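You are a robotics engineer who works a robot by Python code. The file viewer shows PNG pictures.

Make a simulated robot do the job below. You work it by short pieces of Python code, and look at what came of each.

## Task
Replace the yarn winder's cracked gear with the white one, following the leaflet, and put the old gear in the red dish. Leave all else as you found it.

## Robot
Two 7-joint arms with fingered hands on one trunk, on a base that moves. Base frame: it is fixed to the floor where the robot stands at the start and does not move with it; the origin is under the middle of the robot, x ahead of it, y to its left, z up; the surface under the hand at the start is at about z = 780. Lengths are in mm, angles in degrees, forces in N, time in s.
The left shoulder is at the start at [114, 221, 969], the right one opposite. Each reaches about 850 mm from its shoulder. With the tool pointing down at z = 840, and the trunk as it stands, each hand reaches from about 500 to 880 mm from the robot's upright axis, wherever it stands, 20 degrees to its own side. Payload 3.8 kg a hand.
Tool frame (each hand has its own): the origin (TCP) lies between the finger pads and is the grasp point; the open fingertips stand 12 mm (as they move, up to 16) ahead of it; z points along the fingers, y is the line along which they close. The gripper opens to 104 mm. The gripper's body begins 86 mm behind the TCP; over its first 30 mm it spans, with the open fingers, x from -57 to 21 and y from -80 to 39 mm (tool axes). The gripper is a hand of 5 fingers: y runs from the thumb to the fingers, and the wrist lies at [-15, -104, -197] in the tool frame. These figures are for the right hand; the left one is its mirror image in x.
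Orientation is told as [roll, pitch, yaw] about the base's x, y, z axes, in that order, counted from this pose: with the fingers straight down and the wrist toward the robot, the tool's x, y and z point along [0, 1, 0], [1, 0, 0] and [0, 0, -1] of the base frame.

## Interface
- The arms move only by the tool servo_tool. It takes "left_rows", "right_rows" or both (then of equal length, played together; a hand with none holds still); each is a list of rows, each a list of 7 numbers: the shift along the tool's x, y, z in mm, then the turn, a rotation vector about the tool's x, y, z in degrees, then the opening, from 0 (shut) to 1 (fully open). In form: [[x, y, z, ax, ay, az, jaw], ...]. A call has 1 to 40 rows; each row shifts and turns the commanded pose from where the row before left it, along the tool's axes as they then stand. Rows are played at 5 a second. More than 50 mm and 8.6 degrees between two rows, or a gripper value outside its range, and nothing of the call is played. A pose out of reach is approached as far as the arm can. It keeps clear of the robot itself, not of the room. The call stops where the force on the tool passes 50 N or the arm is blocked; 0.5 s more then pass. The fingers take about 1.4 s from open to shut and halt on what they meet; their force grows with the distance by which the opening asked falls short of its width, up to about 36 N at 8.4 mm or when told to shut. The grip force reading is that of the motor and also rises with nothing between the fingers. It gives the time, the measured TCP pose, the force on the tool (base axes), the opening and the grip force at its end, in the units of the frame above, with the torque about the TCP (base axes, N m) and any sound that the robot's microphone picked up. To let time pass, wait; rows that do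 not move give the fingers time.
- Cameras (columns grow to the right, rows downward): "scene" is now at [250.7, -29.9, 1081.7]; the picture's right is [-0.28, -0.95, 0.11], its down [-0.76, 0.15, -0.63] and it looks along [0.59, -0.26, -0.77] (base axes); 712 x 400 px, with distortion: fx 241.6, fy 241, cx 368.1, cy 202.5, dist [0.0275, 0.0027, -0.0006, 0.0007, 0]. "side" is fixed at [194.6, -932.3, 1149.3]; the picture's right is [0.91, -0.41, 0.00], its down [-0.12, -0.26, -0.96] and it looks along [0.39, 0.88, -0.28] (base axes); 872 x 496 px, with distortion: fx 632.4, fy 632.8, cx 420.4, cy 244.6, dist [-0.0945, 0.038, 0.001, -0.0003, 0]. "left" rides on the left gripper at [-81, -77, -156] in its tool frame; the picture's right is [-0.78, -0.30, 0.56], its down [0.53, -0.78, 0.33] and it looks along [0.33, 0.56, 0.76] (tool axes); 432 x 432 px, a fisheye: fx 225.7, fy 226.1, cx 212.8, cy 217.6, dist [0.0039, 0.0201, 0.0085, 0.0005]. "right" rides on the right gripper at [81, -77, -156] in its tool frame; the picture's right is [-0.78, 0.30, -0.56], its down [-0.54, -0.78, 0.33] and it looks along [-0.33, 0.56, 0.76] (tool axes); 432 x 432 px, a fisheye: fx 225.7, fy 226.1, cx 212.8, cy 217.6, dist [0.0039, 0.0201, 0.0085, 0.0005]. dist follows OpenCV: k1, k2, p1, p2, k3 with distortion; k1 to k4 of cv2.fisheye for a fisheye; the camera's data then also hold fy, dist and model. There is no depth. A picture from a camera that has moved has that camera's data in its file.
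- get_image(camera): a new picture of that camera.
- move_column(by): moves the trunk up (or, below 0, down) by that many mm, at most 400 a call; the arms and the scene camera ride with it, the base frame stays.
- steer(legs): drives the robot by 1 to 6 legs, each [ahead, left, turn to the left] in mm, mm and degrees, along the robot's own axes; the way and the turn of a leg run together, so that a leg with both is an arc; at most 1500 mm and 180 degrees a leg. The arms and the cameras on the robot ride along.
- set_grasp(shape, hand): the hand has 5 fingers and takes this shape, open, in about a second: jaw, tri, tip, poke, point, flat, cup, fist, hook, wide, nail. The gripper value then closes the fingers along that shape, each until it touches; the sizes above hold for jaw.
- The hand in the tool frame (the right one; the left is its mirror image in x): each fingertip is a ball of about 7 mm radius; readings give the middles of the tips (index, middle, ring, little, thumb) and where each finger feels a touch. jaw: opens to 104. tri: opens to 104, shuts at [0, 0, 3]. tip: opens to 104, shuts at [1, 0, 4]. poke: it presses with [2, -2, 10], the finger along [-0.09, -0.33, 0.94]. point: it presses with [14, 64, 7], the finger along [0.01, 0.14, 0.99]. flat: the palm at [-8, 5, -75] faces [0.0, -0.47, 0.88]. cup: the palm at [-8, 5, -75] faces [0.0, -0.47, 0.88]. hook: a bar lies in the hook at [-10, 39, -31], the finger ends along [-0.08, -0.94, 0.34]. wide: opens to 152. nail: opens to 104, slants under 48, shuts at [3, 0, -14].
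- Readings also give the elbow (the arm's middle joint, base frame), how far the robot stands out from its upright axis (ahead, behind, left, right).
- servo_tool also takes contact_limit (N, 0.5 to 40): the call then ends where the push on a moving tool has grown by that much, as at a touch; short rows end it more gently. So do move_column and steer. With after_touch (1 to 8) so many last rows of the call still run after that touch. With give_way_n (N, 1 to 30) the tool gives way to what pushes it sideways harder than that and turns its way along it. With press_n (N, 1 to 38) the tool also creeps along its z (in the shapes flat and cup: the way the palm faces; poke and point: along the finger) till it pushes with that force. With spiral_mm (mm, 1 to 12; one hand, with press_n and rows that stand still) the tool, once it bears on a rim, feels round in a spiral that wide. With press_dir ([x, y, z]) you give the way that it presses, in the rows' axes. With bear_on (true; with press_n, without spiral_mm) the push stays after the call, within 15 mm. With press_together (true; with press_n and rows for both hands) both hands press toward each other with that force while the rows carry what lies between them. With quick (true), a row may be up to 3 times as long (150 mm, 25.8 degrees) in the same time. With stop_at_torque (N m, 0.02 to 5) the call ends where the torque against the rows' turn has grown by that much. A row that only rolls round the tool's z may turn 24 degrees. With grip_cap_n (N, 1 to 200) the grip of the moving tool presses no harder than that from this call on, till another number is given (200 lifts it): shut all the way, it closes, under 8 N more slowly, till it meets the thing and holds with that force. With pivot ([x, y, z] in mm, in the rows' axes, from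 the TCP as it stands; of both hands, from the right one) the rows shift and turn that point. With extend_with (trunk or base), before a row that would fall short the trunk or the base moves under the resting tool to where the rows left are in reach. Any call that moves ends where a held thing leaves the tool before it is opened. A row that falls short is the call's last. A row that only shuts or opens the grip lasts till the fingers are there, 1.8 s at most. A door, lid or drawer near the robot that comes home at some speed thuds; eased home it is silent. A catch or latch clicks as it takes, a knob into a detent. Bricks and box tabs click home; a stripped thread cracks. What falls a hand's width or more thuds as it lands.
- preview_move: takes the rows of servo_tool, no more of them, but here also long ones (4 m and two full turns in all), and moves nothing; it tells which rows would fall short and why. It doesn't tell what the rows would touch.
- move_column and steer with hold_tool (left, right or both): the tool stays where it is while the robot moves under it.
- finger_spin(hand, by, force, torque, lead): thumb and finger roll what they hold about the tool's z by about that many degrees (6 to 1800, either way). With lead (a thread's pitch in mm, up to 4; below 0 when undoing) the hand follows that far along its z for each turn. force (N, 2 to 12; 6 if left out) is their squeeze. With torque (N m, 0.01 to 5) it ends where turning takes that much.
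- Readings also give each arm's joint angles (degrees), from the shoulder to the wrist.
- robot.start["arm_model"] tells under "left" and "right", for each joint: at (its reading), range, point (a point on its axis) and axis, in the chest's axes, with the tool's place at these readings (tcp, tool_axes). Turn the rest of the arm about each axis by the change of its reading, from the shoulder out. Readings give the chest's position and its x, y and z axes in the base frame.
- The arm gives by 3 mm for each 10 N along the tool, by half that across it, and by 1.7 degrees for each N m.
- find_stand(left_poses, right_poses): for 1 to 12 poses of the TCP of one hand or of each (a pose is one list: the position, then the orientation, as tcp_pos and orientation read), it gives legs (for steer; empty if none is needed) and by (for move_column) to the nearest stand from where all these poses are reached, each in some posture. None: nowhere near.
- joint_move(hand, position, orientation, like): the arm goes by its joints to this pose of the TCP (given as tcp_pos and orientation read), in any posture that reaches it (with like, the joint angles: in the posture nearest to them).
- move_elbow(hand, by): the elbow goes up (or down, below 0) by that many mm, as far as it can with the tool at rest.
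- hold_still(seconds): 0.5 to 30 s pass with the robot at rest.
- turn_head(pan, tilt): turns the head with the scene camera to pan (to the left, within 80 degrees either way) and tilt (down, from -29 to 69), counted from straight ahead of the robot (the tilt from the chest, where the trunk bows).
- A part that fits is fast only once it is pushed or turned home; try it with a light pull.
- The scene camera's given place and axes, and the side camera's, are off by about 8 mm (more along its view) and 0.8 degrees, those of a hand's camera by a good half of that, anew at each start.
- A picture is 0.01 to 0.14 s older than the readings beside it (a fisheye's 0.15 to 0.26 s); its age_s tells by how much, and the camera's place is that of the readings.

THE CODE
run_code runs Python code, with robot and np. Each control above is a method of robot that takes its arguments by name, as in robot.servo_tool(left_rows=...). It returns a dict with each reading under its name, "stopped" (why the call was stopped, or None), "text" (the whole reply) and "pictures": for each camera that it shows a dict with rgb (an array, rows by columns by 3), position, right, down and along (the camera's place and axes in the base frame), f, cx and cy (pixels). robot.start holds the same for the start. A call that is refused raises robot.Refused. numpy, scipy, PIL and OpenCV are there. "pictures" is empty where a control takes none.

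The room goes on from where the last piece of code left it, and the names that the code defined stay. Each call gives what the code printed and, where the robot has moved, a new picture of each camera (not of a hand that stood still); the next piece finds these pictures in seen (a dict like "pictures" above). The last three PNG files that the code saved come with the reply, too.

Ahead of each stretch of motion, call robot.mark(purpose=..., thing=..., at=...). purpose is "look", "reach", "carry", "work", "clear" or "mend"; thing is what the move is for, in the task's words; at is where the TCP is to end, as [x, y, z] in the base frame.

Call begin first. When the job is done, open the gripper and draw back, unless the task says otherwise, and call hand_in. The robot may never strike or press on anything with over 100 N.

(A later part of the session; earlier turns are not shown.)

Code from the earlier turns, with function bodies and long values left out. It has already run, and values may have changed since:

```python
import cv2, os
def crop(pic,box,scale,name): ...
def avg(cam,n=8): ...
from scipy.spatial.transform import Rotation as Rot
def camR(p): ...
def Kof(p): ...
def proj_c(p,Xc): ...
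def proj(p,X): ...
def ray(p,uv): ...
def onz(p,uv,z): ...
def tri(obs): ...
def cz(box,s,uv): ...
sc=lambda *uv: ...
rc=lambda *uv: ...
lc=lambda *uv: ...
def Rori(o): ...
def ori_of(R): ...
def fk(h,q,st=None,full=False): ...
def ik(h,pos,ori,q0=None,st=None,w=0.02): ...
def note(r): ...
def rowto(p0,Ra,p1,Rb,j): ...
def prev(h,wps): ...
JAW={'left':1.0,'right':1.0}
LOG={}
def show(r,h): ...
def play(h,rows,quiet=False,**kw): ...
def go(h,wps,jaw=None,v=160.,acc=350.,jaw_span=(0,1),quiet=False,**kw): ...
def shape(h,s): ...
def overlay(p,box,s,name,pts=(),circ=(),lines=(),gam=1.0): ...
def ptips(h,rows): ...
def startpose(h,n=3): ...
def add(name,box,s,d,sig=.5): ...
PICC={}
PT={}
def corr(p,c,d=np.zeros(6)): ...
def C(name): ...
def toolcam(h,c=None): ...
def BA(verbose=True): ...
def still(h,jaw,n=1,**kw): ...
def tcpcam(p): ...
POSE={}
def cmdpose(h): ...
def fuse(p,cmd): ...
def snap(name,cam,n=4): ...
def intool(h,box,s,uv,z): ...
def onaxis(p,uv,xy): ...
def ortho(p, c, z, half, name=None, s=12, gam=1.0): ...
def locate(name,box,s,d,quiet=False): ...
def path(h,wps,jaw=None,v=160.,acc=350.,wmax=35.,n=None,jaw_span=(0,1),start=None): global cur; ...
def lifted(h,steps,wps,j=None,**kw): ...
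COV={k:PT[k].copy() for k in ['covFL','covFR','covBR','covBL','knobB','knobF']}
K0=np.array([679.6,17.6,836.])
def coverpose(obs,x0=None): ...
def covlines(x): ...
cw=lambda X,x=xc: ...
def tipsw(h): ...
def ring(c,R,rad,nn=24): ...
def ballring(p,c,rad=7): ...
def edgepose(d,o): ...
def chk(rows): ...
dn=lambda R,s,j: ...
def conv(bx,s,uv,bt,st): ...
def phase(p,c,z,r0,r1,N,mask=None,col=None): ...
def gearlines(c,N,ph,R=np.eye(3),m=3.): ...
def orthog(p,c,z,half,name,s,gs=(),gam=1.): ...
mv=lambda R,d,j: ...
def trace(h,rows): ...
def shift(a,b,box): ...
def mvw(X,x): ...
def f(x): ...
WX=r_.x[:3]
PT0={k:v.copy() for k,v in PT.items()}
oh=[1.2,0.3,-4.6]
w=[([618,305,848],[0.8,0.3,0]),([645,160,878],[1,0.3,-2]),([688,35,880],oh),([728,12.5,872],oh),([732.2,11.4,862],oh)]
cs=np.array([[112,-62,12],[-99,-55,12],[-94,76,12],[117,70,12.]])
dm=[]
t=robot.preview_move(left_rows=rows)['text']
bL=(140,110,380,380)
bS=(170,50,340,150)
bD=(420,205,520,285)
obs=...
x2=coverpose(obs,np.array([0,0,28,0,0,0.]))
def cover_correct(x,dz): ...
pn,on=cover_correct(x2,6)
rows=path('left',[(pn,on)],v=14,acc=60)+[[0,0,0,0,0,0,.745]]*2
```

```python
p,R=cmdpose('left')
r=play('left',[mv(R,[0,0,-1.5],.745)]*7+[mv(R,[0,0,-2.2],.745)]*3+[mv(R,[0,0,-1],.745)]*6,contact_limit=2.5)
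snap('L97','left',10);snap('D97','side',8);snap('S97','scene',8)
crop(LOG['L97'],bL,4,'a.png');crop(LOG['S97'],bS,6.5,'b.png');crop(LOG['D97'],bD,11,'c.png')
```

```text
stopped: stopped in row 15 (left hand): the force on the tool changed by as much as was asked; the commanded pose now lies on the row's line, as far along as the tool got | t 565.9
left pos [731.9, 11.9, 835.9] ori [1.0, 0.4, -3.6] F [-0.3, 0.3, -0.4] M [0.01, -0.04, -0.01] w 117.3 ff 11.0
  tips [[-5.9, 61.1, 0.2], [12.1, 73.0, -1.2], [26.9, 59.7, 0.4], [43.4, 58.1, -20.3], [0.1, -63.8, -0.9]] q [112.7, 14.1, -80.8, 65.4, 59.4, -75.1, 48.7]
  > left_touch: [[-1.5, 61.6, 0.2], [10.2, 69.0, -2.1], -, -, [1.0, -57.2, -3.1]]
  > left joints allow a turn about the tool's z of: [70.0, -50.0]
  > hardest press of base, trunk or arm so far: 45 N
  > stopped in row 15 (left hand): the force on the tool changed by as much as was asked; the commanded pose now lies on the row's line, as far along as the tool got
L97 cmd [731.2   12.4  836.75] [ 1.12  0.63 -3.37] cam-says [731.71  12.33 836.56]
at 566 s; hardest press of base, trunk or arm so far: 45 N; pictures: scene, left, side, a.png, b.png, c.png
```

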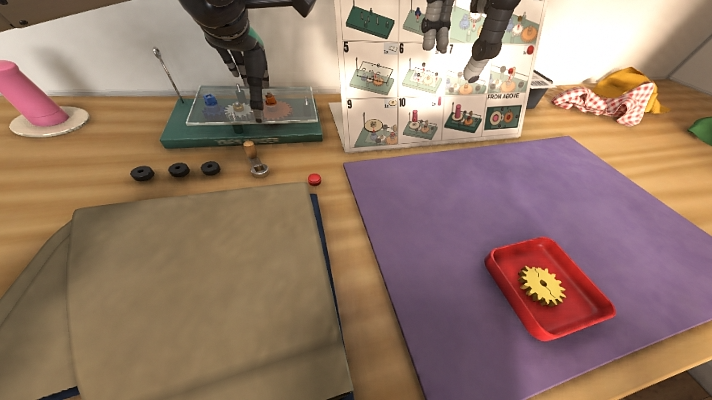

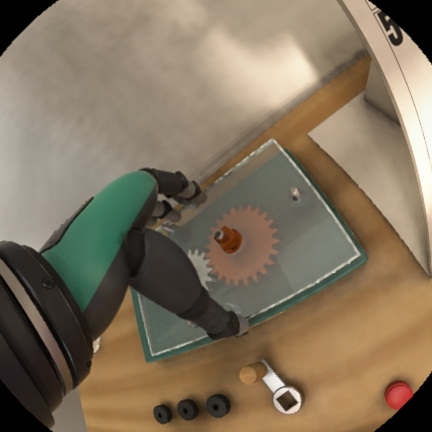

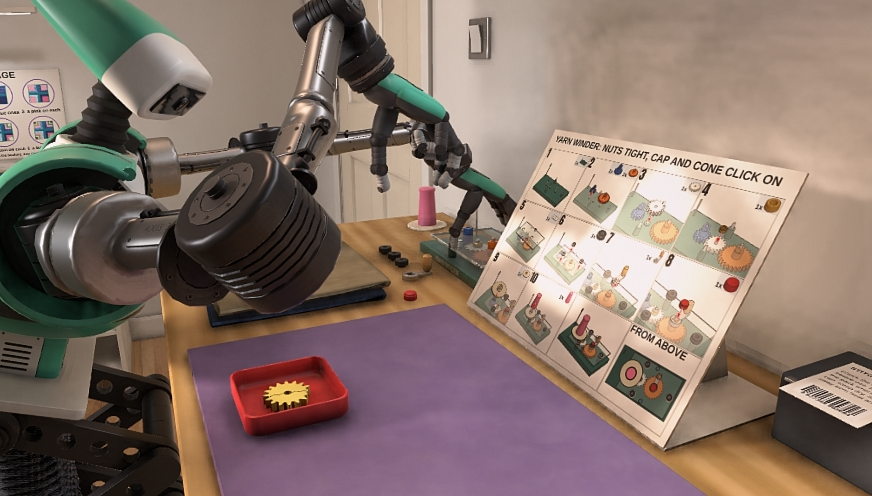

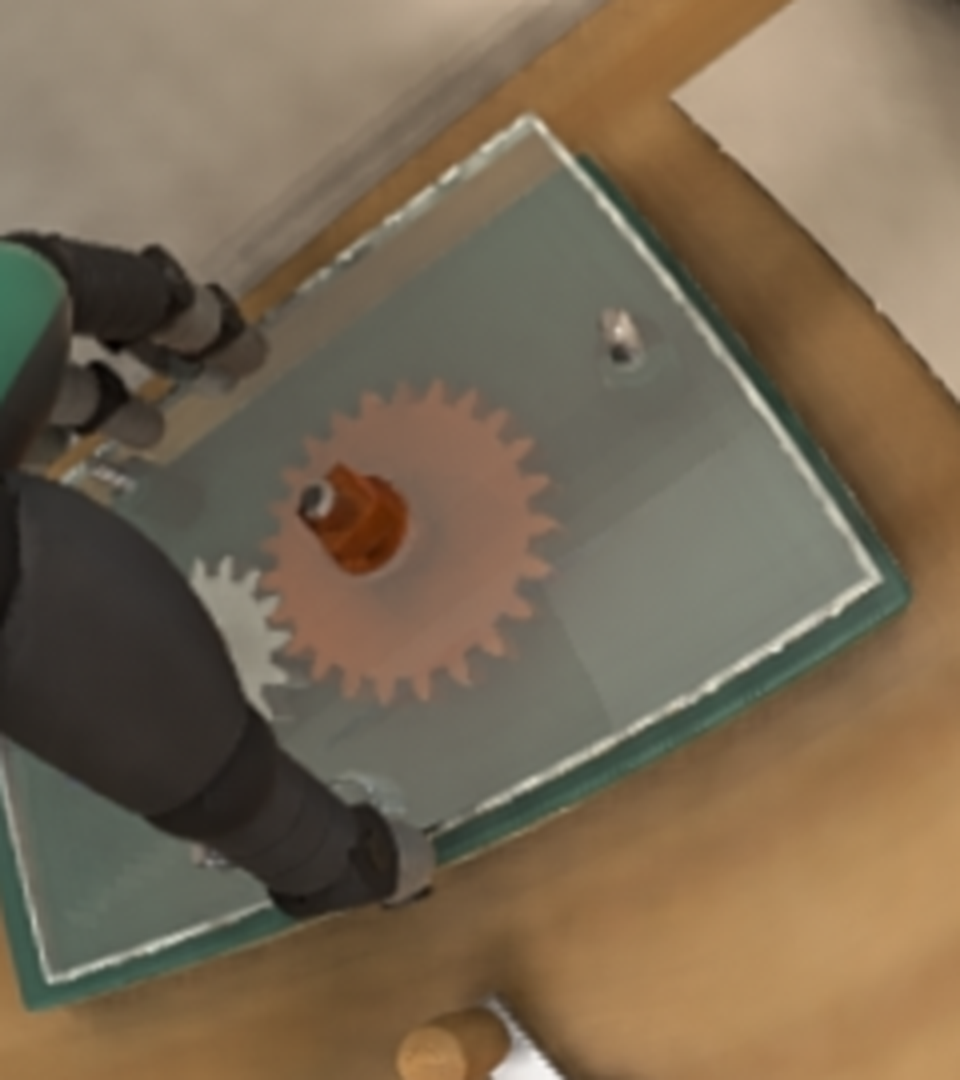

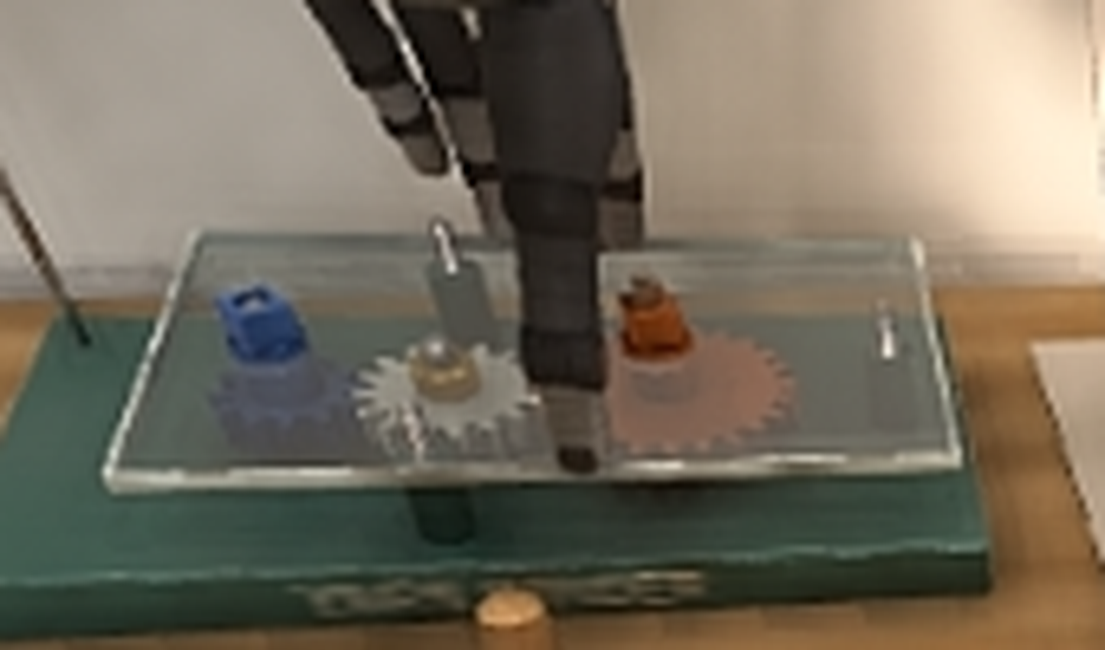

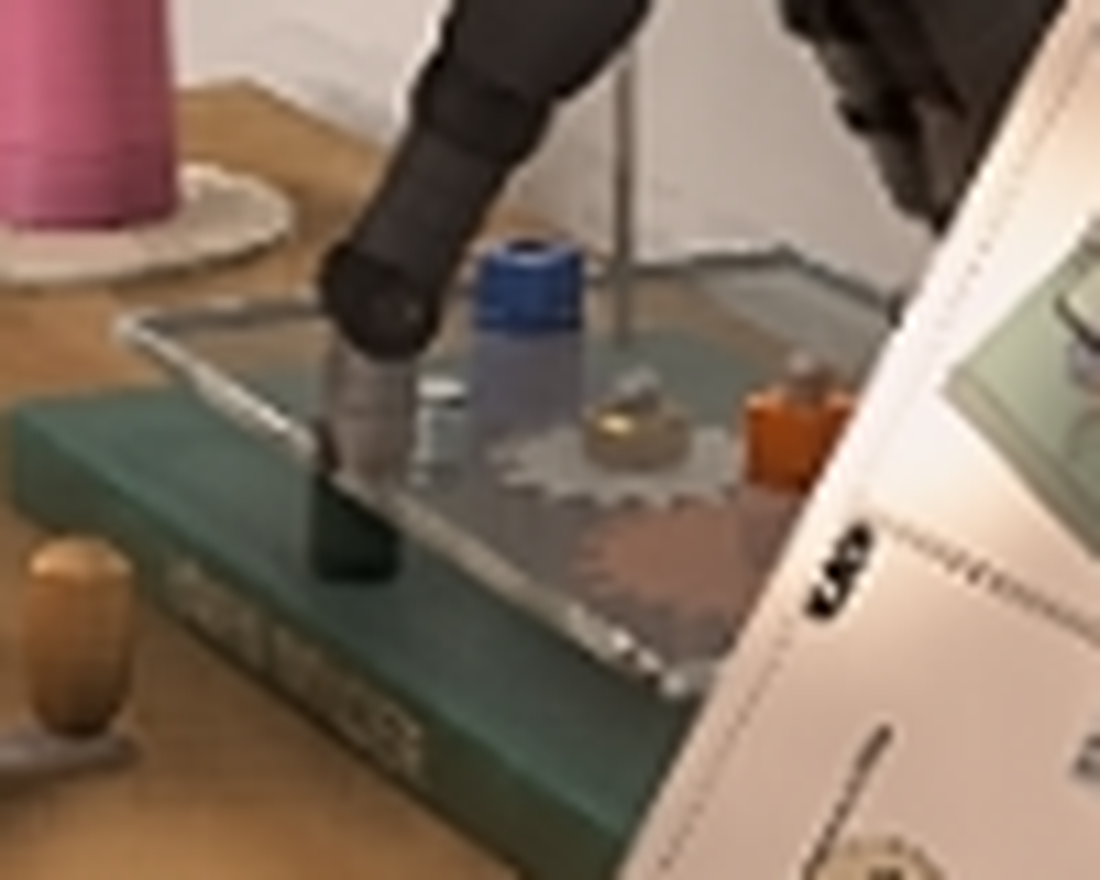

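```python
def depart(h,steps,wps,j=None,**kw):
    for k in range(3):
        r=play(h,lifted(h,steps,wps,j=j,**kw),quiet=True)
        if r['stopped'] and 'left the tool' in r['stopped'] and 'row 1 ' in r['stopped']: print('retry:',r['stopped']);JAW[h]=j if j is not None else JAW[h];continue
        break
    show(r,h);assert not r['stopped'],r['stopped'];return r
robot.mark(purpose='clear',thing='clear cover',at=[640,80,870])
r=still('left',0.93,n=2)
r=depart('left',[5,10,12],[([715,25,882],[0,0,-8]),([640,85,872],[0,0,-20])],j=0.93,jaw=0.8,v=170)
snap('L98','left',10);snap('D98','side',8);snap('S98','scene',8)
robot.mark(purpose='reach',thing='thumb nut',at=[605.4,99.6,793.5])
shape('left','tip')
crop(LOG['L98'],(160,60,420,340),3.8,'a.png');crop(LOG['S98'],bS,6.5,'b.png');crop(LOG['D98'],bD,11,'c.png')
```

```text
stopped: None | t 567.5
left pos [730.4, 11.2, 836.6] ori [1.0, 0.5, -3.6] F [-0.5, 0.3, 0.6] M [0.02, 0.01, -0.03] w 142.3 ff 0.1
  tips [[-5.6, 77.7, -9.7], [11.4, 78.3, -9.3], [27.9, 79.8, -11.4], [43.4, 74.0, -32.9], [-0.1, -77.7, -9.6]] q [112.6, 14.2, -80.8, 65.6, 59.4, -75.2, 48.8]
  > left_mean force: [-0.21, 0.03, -0.13]
  > right_mean force: [-0.23, 0.06, 0.0]
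  > left joints allow a turn about the tool's z of: [70.0, -50.0]
  > hardest press of base, trunk or arm so far: 45 N
stopped: None | t 570.0
left pos [640.9, 85.9, 871.6] ori [0.1, -0.3, -19.8] F [0.4, -0.1, 0.2] M [-0.02, 0.0, 0.03] w 124.5 ff 6.5
  tips [[-5.9, 67.6, -2.6], [11.3, 68.2, -2.3], [27.2, 68.0, -5.4], [43.6, 64.9, -26.1], [-0.3, -65.2, -2.4]] q [110.6, 39.9, -73.5, 98.0, 68.8, -76.3, 38.0]
  > left joints allow a turn about the tool's z of: [110.0, -130.0]
  > hardest press of base, trunk or arm so far: 45 N
L98 cmd [640.    85.05 872.  ] [  0.   0. -20.] cam-says [640.89  85.14 872.48]
stopped: None | t 570.9
left pos [641.1, 86.0, 871.4] ori [0.1, -0.1, -19.7] F [-0.5, -0.5, 0.3] M [0.03, 0.01, 0.0] w 92.3 ff 0.0
  tips [[0.4, 58.4, 1.8], [9.1, -3.9, -45.5], [25.8, -6.6, -50.1], [36.3, -9.0, -56.7], [-0.4, -59.8, 1.0]] q [110.6, 39.8, -73.5, 97.9, 68.8, -76.3, 37.9]
  > hardest press of base, trunk or arm so far: 45 N
at 571 s; hardest press of base, trunk or arm so far: 45 N; pictures: scene, left, side, a.png, b.png, c.png
```

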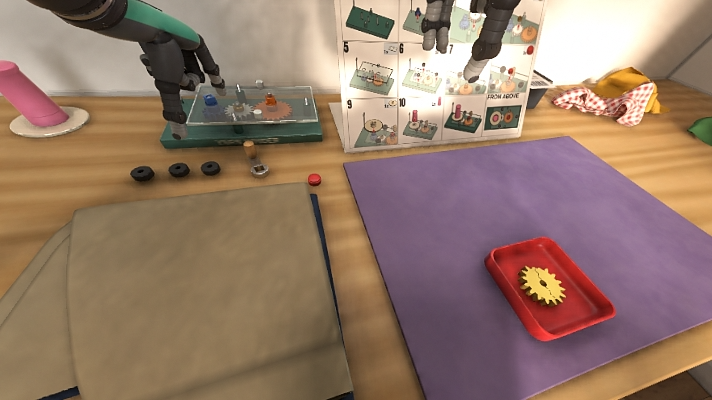

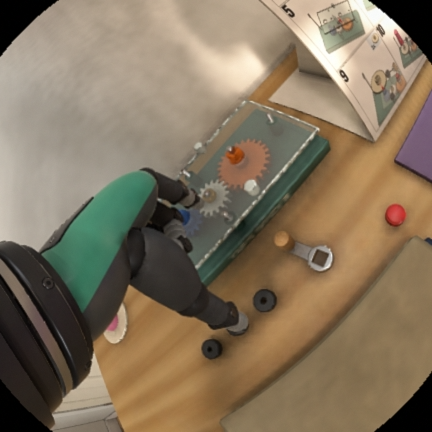

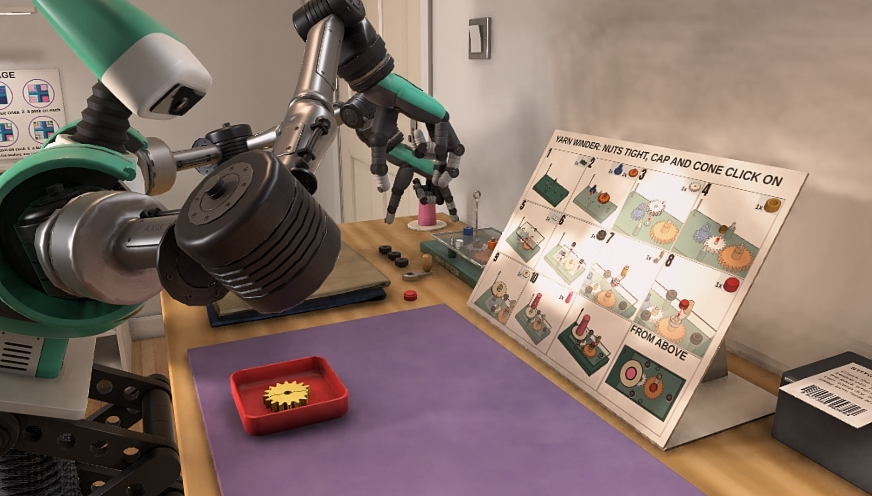

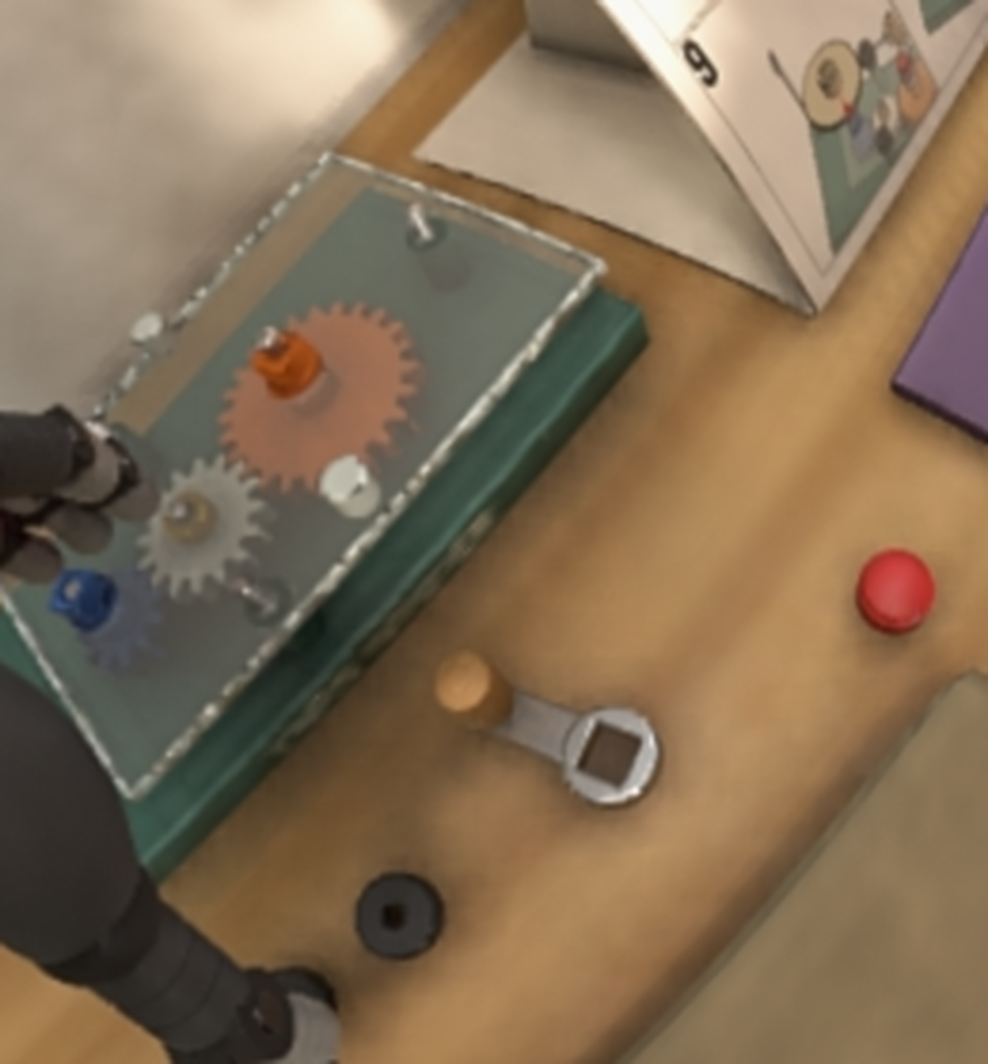

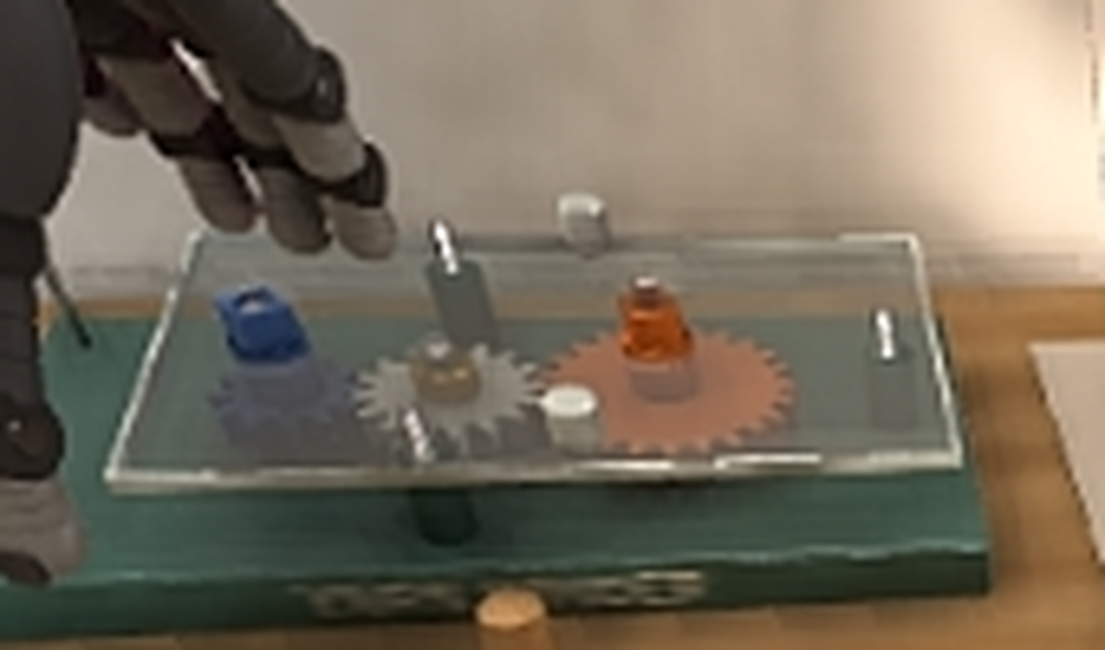

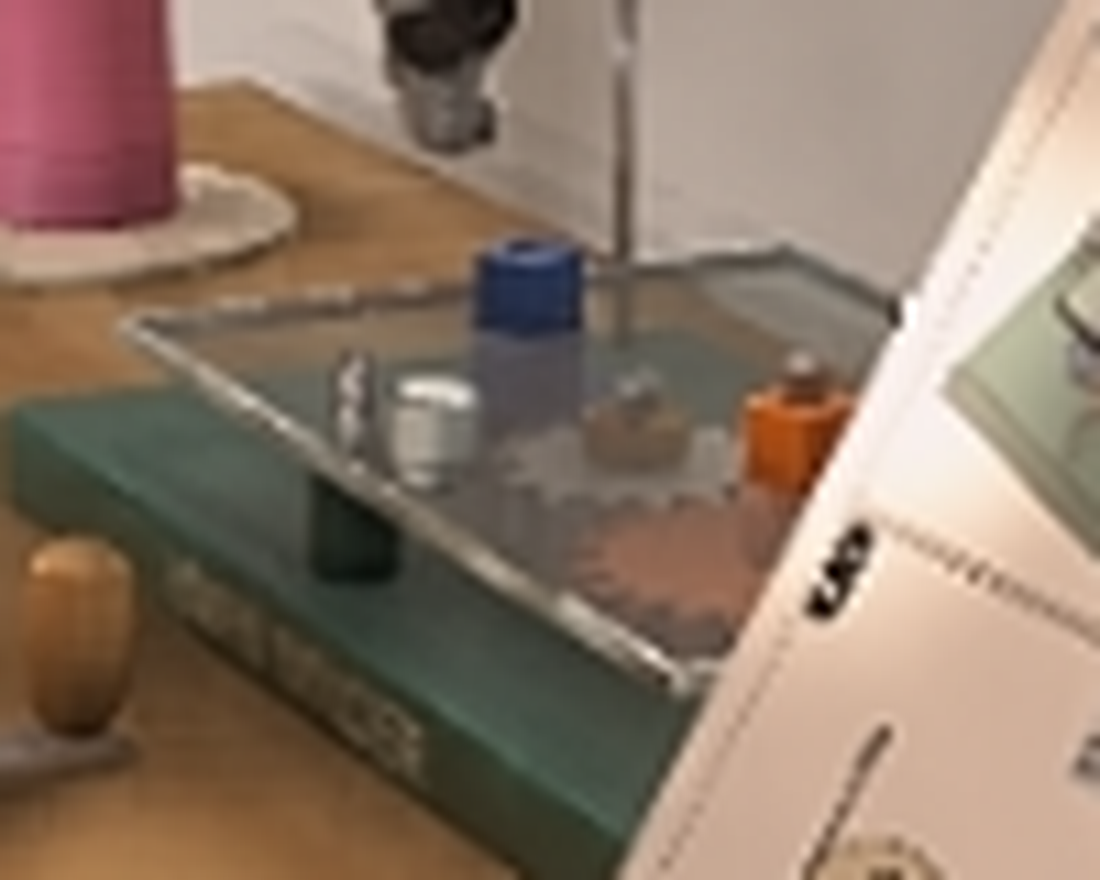

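```python
PICC['S98']=PICC['S95']
x3=coverpose([('S98',bS,6.5,{'covBL':(198,236),'covFL':(109,470),'covFR':(959,459),'covBR':(915,238),'knobF':(571,402),'knobB':(581,203)}),('D98',bD,11,{'covFL':(122,325),'covFR':(678,680),'covBL':(785,250),'knobF':(436,389)}),('L98',(160,60,420,340),3.8,{'covFL':(131,795),'covFR':(602,264),'covBR':(331,157),'knobF':(345,479),'knobB':(146,328)})])
print('expected knob',mvw(K0,WX))
for k,v in POSE.items():
    try: print(k,np.round(v[0],1),ori_of(v[1]) if np.ndim(v[1])==2 else v[1])
    except Exception as e: print(k,v)
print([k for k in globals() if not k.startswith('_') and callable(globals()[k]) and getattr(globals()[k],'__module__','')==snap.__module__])
print(list(LOG))
```

```text
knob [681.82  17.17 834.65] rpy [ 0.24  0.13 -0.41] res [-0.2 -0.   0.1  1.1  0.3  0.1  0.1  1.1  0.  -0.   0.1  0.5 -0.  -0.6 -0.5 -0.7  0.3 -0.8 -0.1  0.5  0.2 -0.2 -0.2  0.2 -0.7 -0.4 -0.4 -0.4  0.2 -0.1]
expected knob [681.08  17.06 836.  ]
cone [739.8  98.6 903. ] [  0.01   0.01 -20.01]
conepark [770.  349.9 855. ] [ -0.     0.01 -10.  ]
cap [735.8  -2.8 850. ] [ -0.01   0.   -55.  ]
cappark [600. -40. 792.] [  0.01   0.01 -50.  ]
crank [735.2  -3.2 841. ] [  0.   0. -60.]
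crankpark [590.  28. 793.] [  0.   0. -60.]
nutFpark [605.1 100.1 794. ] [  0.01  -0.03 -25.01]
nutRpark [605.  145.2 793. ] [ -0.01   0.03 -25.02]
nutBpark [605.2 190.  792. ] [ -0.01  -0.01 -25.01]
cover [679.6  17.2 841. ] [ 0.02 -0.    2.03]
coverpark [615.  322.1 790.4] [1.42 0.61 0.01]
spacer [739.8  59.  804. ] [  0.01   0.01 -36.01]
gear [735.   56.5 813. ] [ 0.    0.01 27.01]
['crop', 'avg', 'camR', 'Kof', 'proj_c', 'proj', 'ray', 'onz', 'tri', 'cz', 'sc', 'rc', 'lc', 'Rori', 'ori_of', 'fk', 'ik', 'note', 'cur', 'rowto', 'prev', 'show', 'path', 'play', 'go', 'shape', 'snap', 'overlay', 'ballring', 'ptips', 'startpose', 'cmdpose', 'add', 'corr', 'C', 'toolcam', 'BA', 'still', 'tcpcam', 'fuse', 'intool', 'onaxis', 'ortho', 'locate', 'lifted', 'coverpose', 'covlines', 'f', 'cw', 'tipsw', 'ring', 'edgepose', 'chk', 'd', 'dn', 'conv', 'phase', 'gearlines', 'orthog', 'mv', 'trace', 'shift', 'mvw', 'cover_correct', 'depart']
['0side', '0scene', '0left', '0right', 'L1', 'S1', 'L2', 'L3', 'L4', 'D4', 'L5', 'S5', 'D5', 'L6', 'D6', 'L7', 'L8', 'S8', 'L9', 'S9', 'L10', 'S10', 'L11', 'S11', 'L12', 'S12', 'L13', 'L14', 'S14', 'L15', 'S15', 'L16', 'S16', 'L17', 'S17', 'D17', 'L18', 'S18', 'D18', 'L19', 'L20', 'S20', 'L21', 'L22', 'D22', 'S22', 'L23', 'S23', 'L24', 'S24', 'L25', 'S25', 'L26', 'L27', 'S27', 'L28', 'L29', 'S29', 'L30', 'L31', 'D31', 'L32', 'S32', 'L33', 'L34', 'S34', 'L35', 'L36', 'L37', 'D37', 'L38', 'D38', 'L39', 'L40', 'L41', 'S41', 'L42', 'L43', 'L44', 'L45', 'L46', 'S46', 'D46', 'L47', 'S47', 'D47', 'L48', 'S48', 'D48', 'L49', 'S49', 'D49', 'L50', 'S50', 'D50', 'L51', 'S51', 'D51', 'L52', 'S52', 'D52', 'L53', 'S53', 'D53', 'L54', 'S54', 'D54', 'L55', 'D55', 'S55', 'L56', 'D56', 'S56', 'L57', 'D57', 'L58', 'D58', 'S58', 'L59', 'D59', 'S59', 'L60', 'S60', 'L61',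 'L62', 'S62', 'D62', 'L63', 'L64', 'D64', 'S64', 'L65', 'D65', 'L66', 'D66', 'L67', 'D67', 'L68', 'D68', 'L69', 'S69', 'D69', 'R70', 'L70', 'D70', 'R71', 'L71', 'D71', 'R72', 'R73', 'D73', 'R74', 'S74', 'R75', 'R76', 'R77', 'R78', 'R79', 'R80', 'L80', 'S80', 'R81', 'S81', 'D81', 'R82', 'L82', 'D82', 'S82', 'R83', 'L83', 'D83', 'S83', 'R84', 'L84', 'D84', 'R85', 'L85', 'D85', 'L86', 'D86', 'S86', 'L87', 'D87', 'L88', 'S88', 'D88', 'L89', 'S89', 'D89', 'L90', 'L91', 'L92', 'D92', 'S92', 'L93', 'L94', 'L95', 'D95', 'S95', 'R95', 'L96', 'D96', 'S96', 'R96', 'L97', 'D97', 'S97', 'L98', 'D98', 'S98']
at 571 s; hardest press of base, trunk or arm so far: 45 N; pictures: none, as the robot has not moved
```

```python
for i in range(22,47):
    p=LOG['L%d'%i];s=p['st']
    print(i,s.get('time'),np.round(p['cmd'][0],1),ori_of(p['cmd'][1]).round(0),'meas',s['left_tcp_pos'],'w',s['left_gripper_width'],'ff',s['left_finger_force'],'M',s['left_moment'],'tips',s['left_fingertips'][0],s['left_fingertips'][4])
ims=[LOG['L%d'%i]['rgb'][205:305,165:265] for i in range(23,47)]
im=np.concatenate([np.concatenate(ims[r*6:r*6+6],1) for r in range(4)],0);crop(im,(0,0,600,400),2.2,'a.png')
```

```text
22 133.4 [685.4  59.9 845. ] [-0. -0. 65.] meas [686.0, 59.8, 843.9] w 36.7 ff 0.0 M [0.0, 0.0, 0.03] tips [0.3, 25.1, 4.5] [0.9, -25.7, 2.7]
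23 162.4 [685.2  60.  846. ] [-0. -0. 65.] meas [686.2, 59.6, 846.6] w 30.4 ff 0.0 M [0.03, -0.01, 0.0] tips [-0.1, 23.4, 3.5] [-0.1, -23.5, 2.6]
24 231.5 [686.   58.2 846. ] [-0. -0. 65.] meas [686.0, 58.3, 846.1] w 27.3 ff 0.1 M [0.01, 0.01, 0.0] tips [0.2, 21.3, 4.8] [0.0, -23.0, 1.8]
25 257.1 [686.4  58.2 850. ] [-0.  0. 65.] meas [685.7, 57.5, 850.2] w 20.6 ff 6.0 M [0.02, 0.02, 0.01] tips [0.0, 16.3, 4.1] [-0.2, -18.5, 3.3]
26 260.9 [605.2 100.  802. ] [  0.  -0. -25.] meas [605.5, 99.8, 802.5] w 20.6 ff 8.8 M [0.0, 0.01, 0.02] tips [-1.5, 16.5, 4.2] [-0.2, -18.5, 3.3]
27 263.2 [605.1 100.1 794. ] [  0.  -0. -25.] meas [603.6, 100.0, 794.1] w 21.6 ff 8.3 M [0.0, -0.01, -0.04] tips [-1.5, 16.5, 4.2] [-1.2, -17.3, 3.0]
28 264.7 [605.3 100.  794. ] [  0.  -0. -25.] meas [603.8, 100.0, 793.6] w 36.2 ff 0.0 M [-0.02, 0.01, 0.0] tips [0.0, 23.3, 3.5] [0.3, -24.9, 3.1]
29 267.8 [733.7 -70.2 858. ] [  0.   0. -50.] meas [734.2, -71.5, 857.9] w 36.3 ff 0.0 M [-0.04, 0.0, -0.02] tips [0.0, 23.3, 3.5] [0.3, -24.9, 3.1]
30 270.6 [734.1 -70.  841. ] [ -0.   0. -50.] meas [733.4, -70.8, 841.7] w 20.4 ff 25.3 M [0.0, -0.02, 0.01] tips [-1.7, 16.1, 3.8] [-0.1, -17.8, 2.0]
31 273.5 [734.2 -70.  841. ] [-0.  0. -3.] meas [734.4, -69.7, 842.2] w 19.2 ff 24.6 M [0.0, -0.03, -0.01] tips [-1.3, 16.2, 3.8] [1.0, -17.2, 1.9]
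32 301.9 [734. -70. 841.] [  0.   0. -55.] meas [733.3, -69.7, 840.8] w 31.5 ff 0.0 M [0.06, 0.01, -0.01] tips [-0.4, 22.5, 4.4] [-0.3, -22.6, 3.0]
33 327.0 [734. -70. 843.] [  0.   0. -55.] meas [734.2, -69.7, 843.0] w 29.2 ff 0.1 M [-0.03, -0.02, 0.01] tips [-4.9, 21.0, 4.1] [5.1, -23.1, 2.9]
34 340.9 [734.2 -70.  848.2] [-0. -0.  6.] meas [735.0, -70.3, 848.3] w 23.6 ff 5.4 M [-0.02, -0.01, 0.0] tips [0.4, 17.5, 3.9] [0.5, -19.0, 1.3]
35 347.1 [605.  145.2 793. ] [ -0.   0. -25.] meas [605.4, 145.7, 794.0] w 22.3 ff 7.9 M [0.01, 0.0, -0.05] tips [-0.9, 16.5, 4.2] [0.2, -18.5, 2.8]
36 348.6 [605.  145.4 793. ] [  0.   0. -25.] meas [605.4, 144.4, 791.6] w 37.1 ff 5.4 M [0.0, 0.05, 0.02] tips [0.0, 27.2, 4.4] [1.3, -25.0, 3.7]
37 349.4 [605.6 145.4 794. ] [  0.   0. -25.] meas [607.0, 144.6, 793.5] w 33.6 ff 0.1 M [0.06, -0.03, -0.02] tips [0.0, 24.7, 3.8] [1.3, -25.0, 3.7]
38 352.4 [789.6  55.  856. ] [  0.  -0. -12.] meas [788.7, 56.6, 856.6] w 33.4 ff 0.2 M [-0.02, -0.02, 0.0] tips [0.0, 24.7, 3.8] [1.3, -25.0, 3.7]
39 380.6 [789.5  54.8 842. ] [  0.   0. -12.] meas [788.3, 54.9, 843.2] w 29.9 ff 0.0 M [0.01, 0.01, -0.04] tips [0.2, 23.5, 4.0] [0.1, -22.6, 2.7]
40 420.6 [789.9  54.6 843. ] [ -0.  -0. -12.] meas [788.1, 54.7, 843.7] w 28.6 ff 0.1 M [0.0, 0.03, -0.01] tips [-7.3, 21.0, 3.6] [7.1, -20.1, 3.2]
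41 423.9 [789.6  54.5 858. ] [ -0.  -0. -12.] meas [790.6, 54.1, 858.2] w 20.1 ff 7.9 M [0.01, 0.03, 0.02] tips [-0.1, 17.6, 4.0] [0.7, -17.3, 3.3]
42 428.7 [605.2 190.  792. ] [ -0.  -0. -25.] meas [603.9, 190.1, 792.7] w 20.1 ff 8.7 M [-0.01, -0.02, 0.01] tips [-0.1, 17.6, 4.0] [0.7, -17.3, 3.3]
43 430.2 [605.4 190.  792. ] [ -0.  -0. -25.] meas [604.0, 189.9, 792.2] w 38.2 ff 0.1 M [-0.02, -0.07, 0.0] tips [0.0, 28.9, 4.3] [-0.4, -24.6, 2.6]
44 432.8 [679.7  18.  856. ] [-0. -0.  2.] meas [678.4, 17.6, 855.3] w 27.7 ff 0.1 M [0.02, 0.0, -0.01] tips [0.1, 21.0, 3.6] [0.1, -21.4, 2.4]
45 434.0 [679.7  16.6 837. ] [ 0. -0.  2.] meas [678.3, 18.3, 839.4] w 22.7 ff 0.0 M [-0.01, -0.04, -0.03] tips [0.3, 16.7, 3.3] [0.0, -19.9, 3.3]
46 436.2 [679.6  17.2 841. ] [ 0. -0.  2.] meas [678.8, 18.4, 840.7] w 7.3 ff 34.1 M [-0.01, -0.05, 0.0] tips [-0.8, 10.1, 3.1] [0.1, -10.5, 2.3]
at 571 s; hardest press of base, trunk or arm so far: 45 N; pictures: a.png
```

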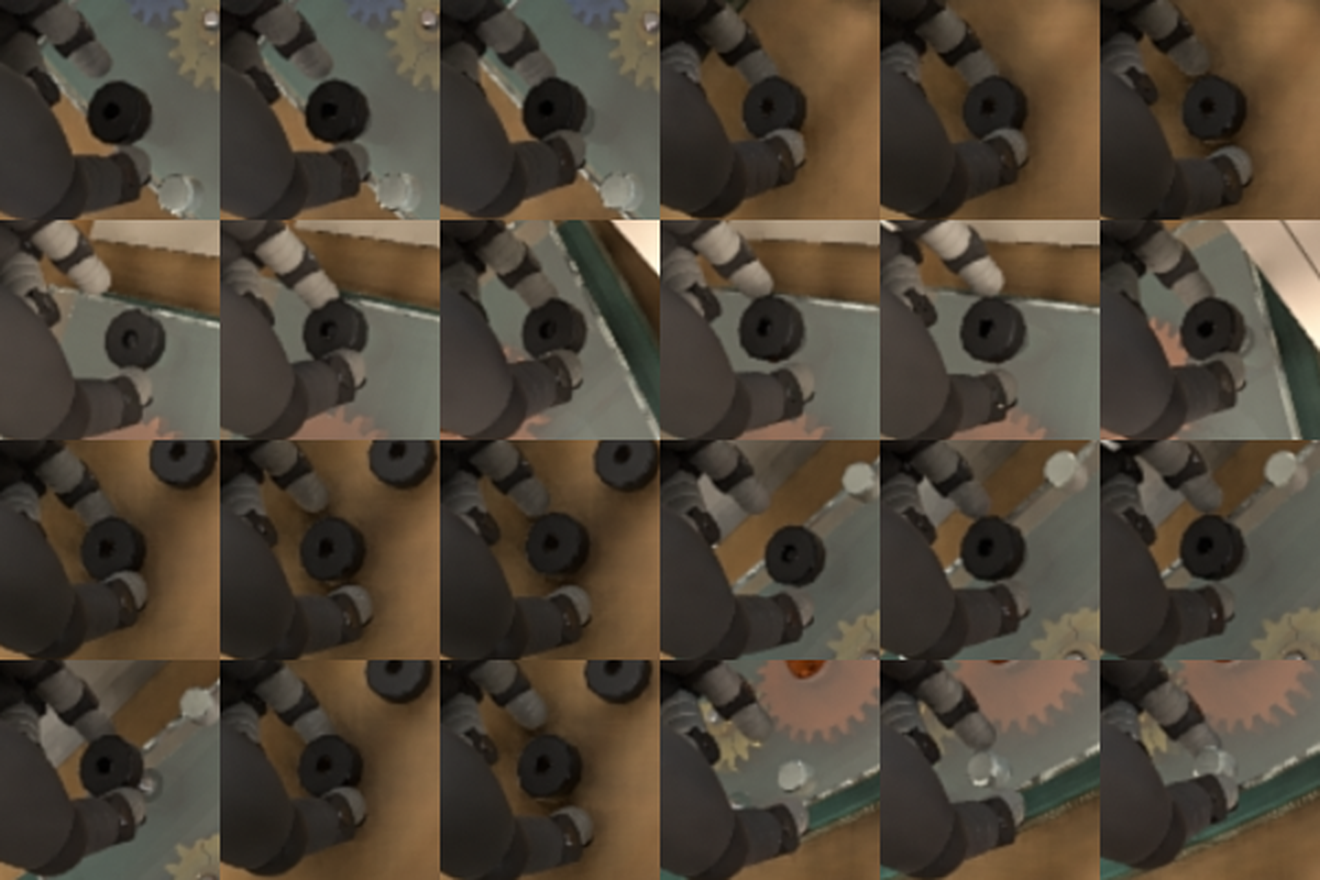

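```python
bn=(170,215,260,305)
def tonut(P,via,name,o=(0,0,-25)):
    P=np.array([P[0],P[1],793.4])
    r=go('left',via+[(P+[0,0,17],o)],jaw=0.36,v=170,acc=330,quiet=True,jaw_span=(0,.7));assert not r['stopped'],r['stopped']
    r=play('left',path('left',[(P,o)],v=24)+[[0,0,0,0,0,0,.36]],contact_limit=3)
    snap(name,'left',8);crop(LOG[name],bn,10,'a.png')
def nutcentre(name,z=0.):
    # centre of the dark hole in the nut's top, in tool axes
    g=cv2.cvtColor(LOG[name]['rgb'],cv2.COLOR_RGB2GRAY).astype(float);u0=proj(toolcam('left'),np.array([0,0,z]))[0]
    yy,xx=np.mgrid[:432,:432];m=np.hypot(xx-u0[0],yy-u0[1])<8.5
    face=np.median(g[m]);w=np.clip(face-g-0.25*(face-g[m].min()),0,None)*m
    uv=np.array([(w*xx).sum(),(w*yy).sum()])/w.sum();return uv,onz(toolcam('left'),uv,z)
tonut(PT['n1'],[([612,97,840],[0,0,-24])],'L99')
print(nutcentre('L99'),[ (k,nutcentre(k)) for k in ['L27','L30','L35','L41','L42']])
```

```text
stopped: None | t 578.6
left pos [605.8, 99.1, 791.9] ori [0.1, -0.1, -24.8] F [-0.6, -0.7, -0.4] M [0.02, -0.01, 0.01] w 38.7 ff 0.1
  tips [[0.4, 26.0, 4.4], [8.0, -4.2, -47.4], [24.6, -7.1, -56.0], [35.2, -7.4, -62.0], [-0.4, -26.3, 2.7]] q [102.2, 48.4, -76.6, 108.8, 64.5, -67.9, 37.3]
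  > left joints allow a turn about the tool's z of: [170.0, -160.0]
  > hardest press of base, trunk or arm so far: 45 N
L99 cmd [605.4   99.75 793.  ] [  0.01   0.   -25.  ] cam-says [603.93  98.46 793.42]
(array([215.25, 255.24]), array([-1.61, -2.13,  0.  ])) [('L27', (array([213.53, 252.93]), array([-0.8 ,  0.58,  0.  ]))), ('L30', (array([212.48, 253.8 ]), array([0.4 , 0.39, 0.  ]))), ('L35', (array([212.58, 253.74]), array([0.3 , 0.38, 0.  ]))), ('L41', (array([211.69, 252.42]), array([0.69, 1.91, 0.  ]))), ('L42', (array([211.57, 252.08]), array([0.69, 2.24, 0.  ])))]
at 579 s; hardest press of base, trunk or arm so far: 45 N; pictures: scene, left, side, a.png
```

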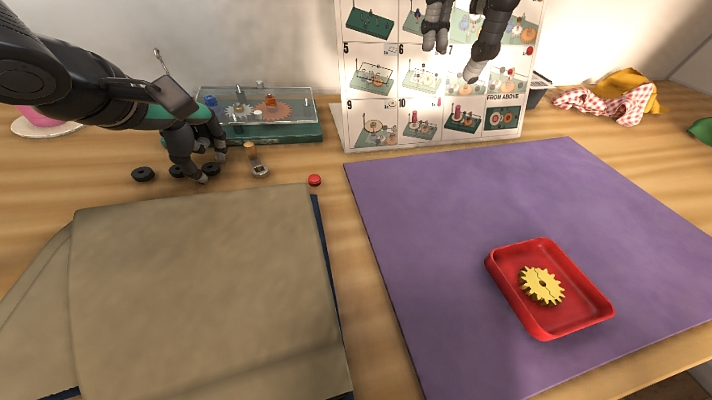

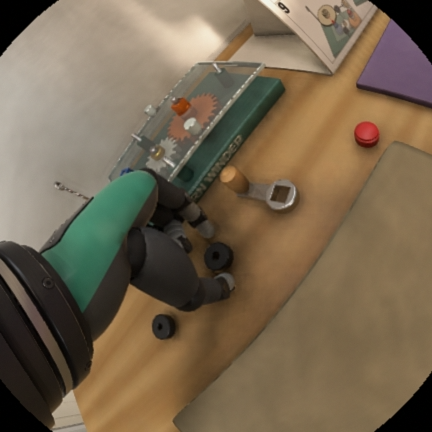

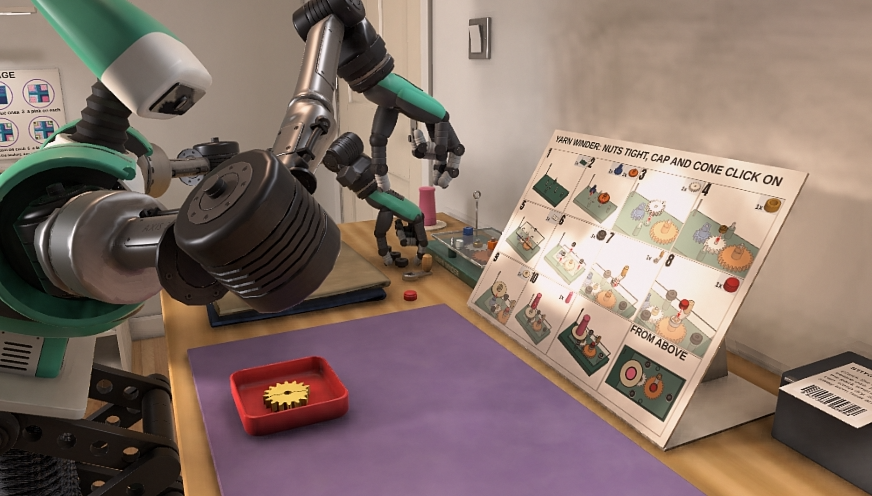

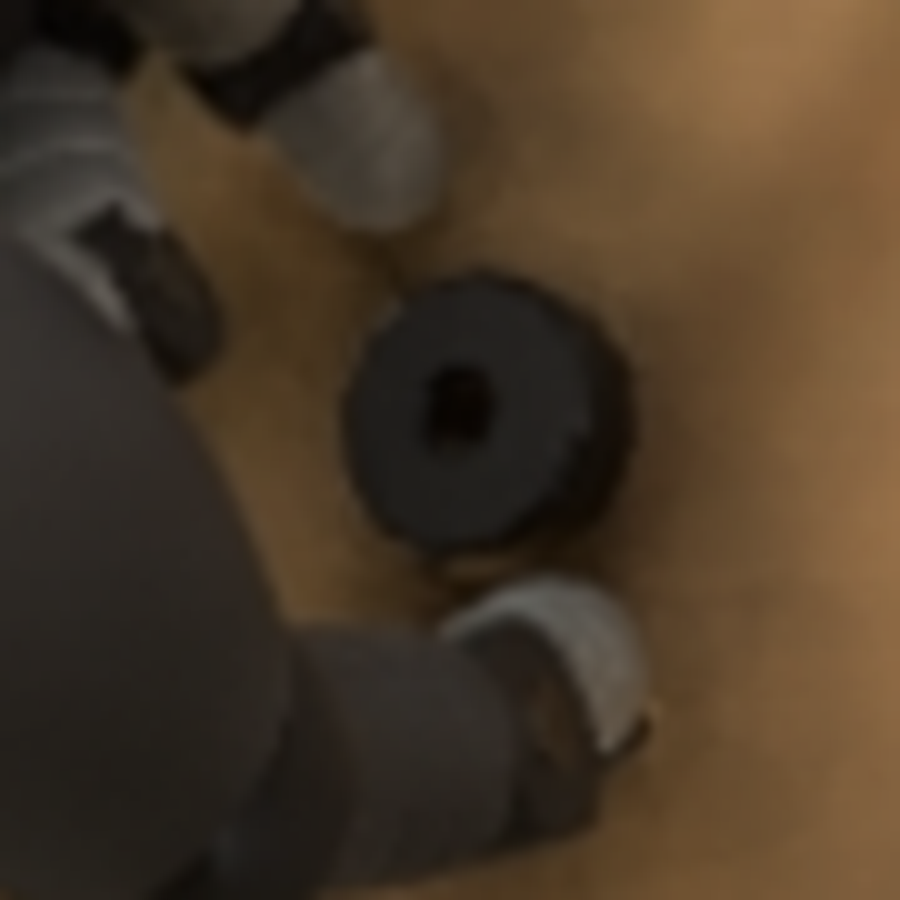

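```python
snap('S100','scene',4);snap('D100','side',4);snap('L100','left',6)
crop(LOG['S100'],(0,0,712,400),2,'a.png');crop(LOG['D100'],(300,130,700,380),3,'b.png');crop(LOG['L100'],(0,0,432,432),2.4,'c.png')
print(nutcentre('L100'))
```

```text
L100 cmd [605.4   99.75 793.  ] [  0.01   0.   -25.  ] cam-says [603.93  98.46 793.42]
(array([215.22, 255.26]), array([-1.58, -2.14,  0.  ]))
at 579 s; hardest press of base, trunk or arm so far: 45 N; pictures: scene, side, a.png, b.png, c.png
```

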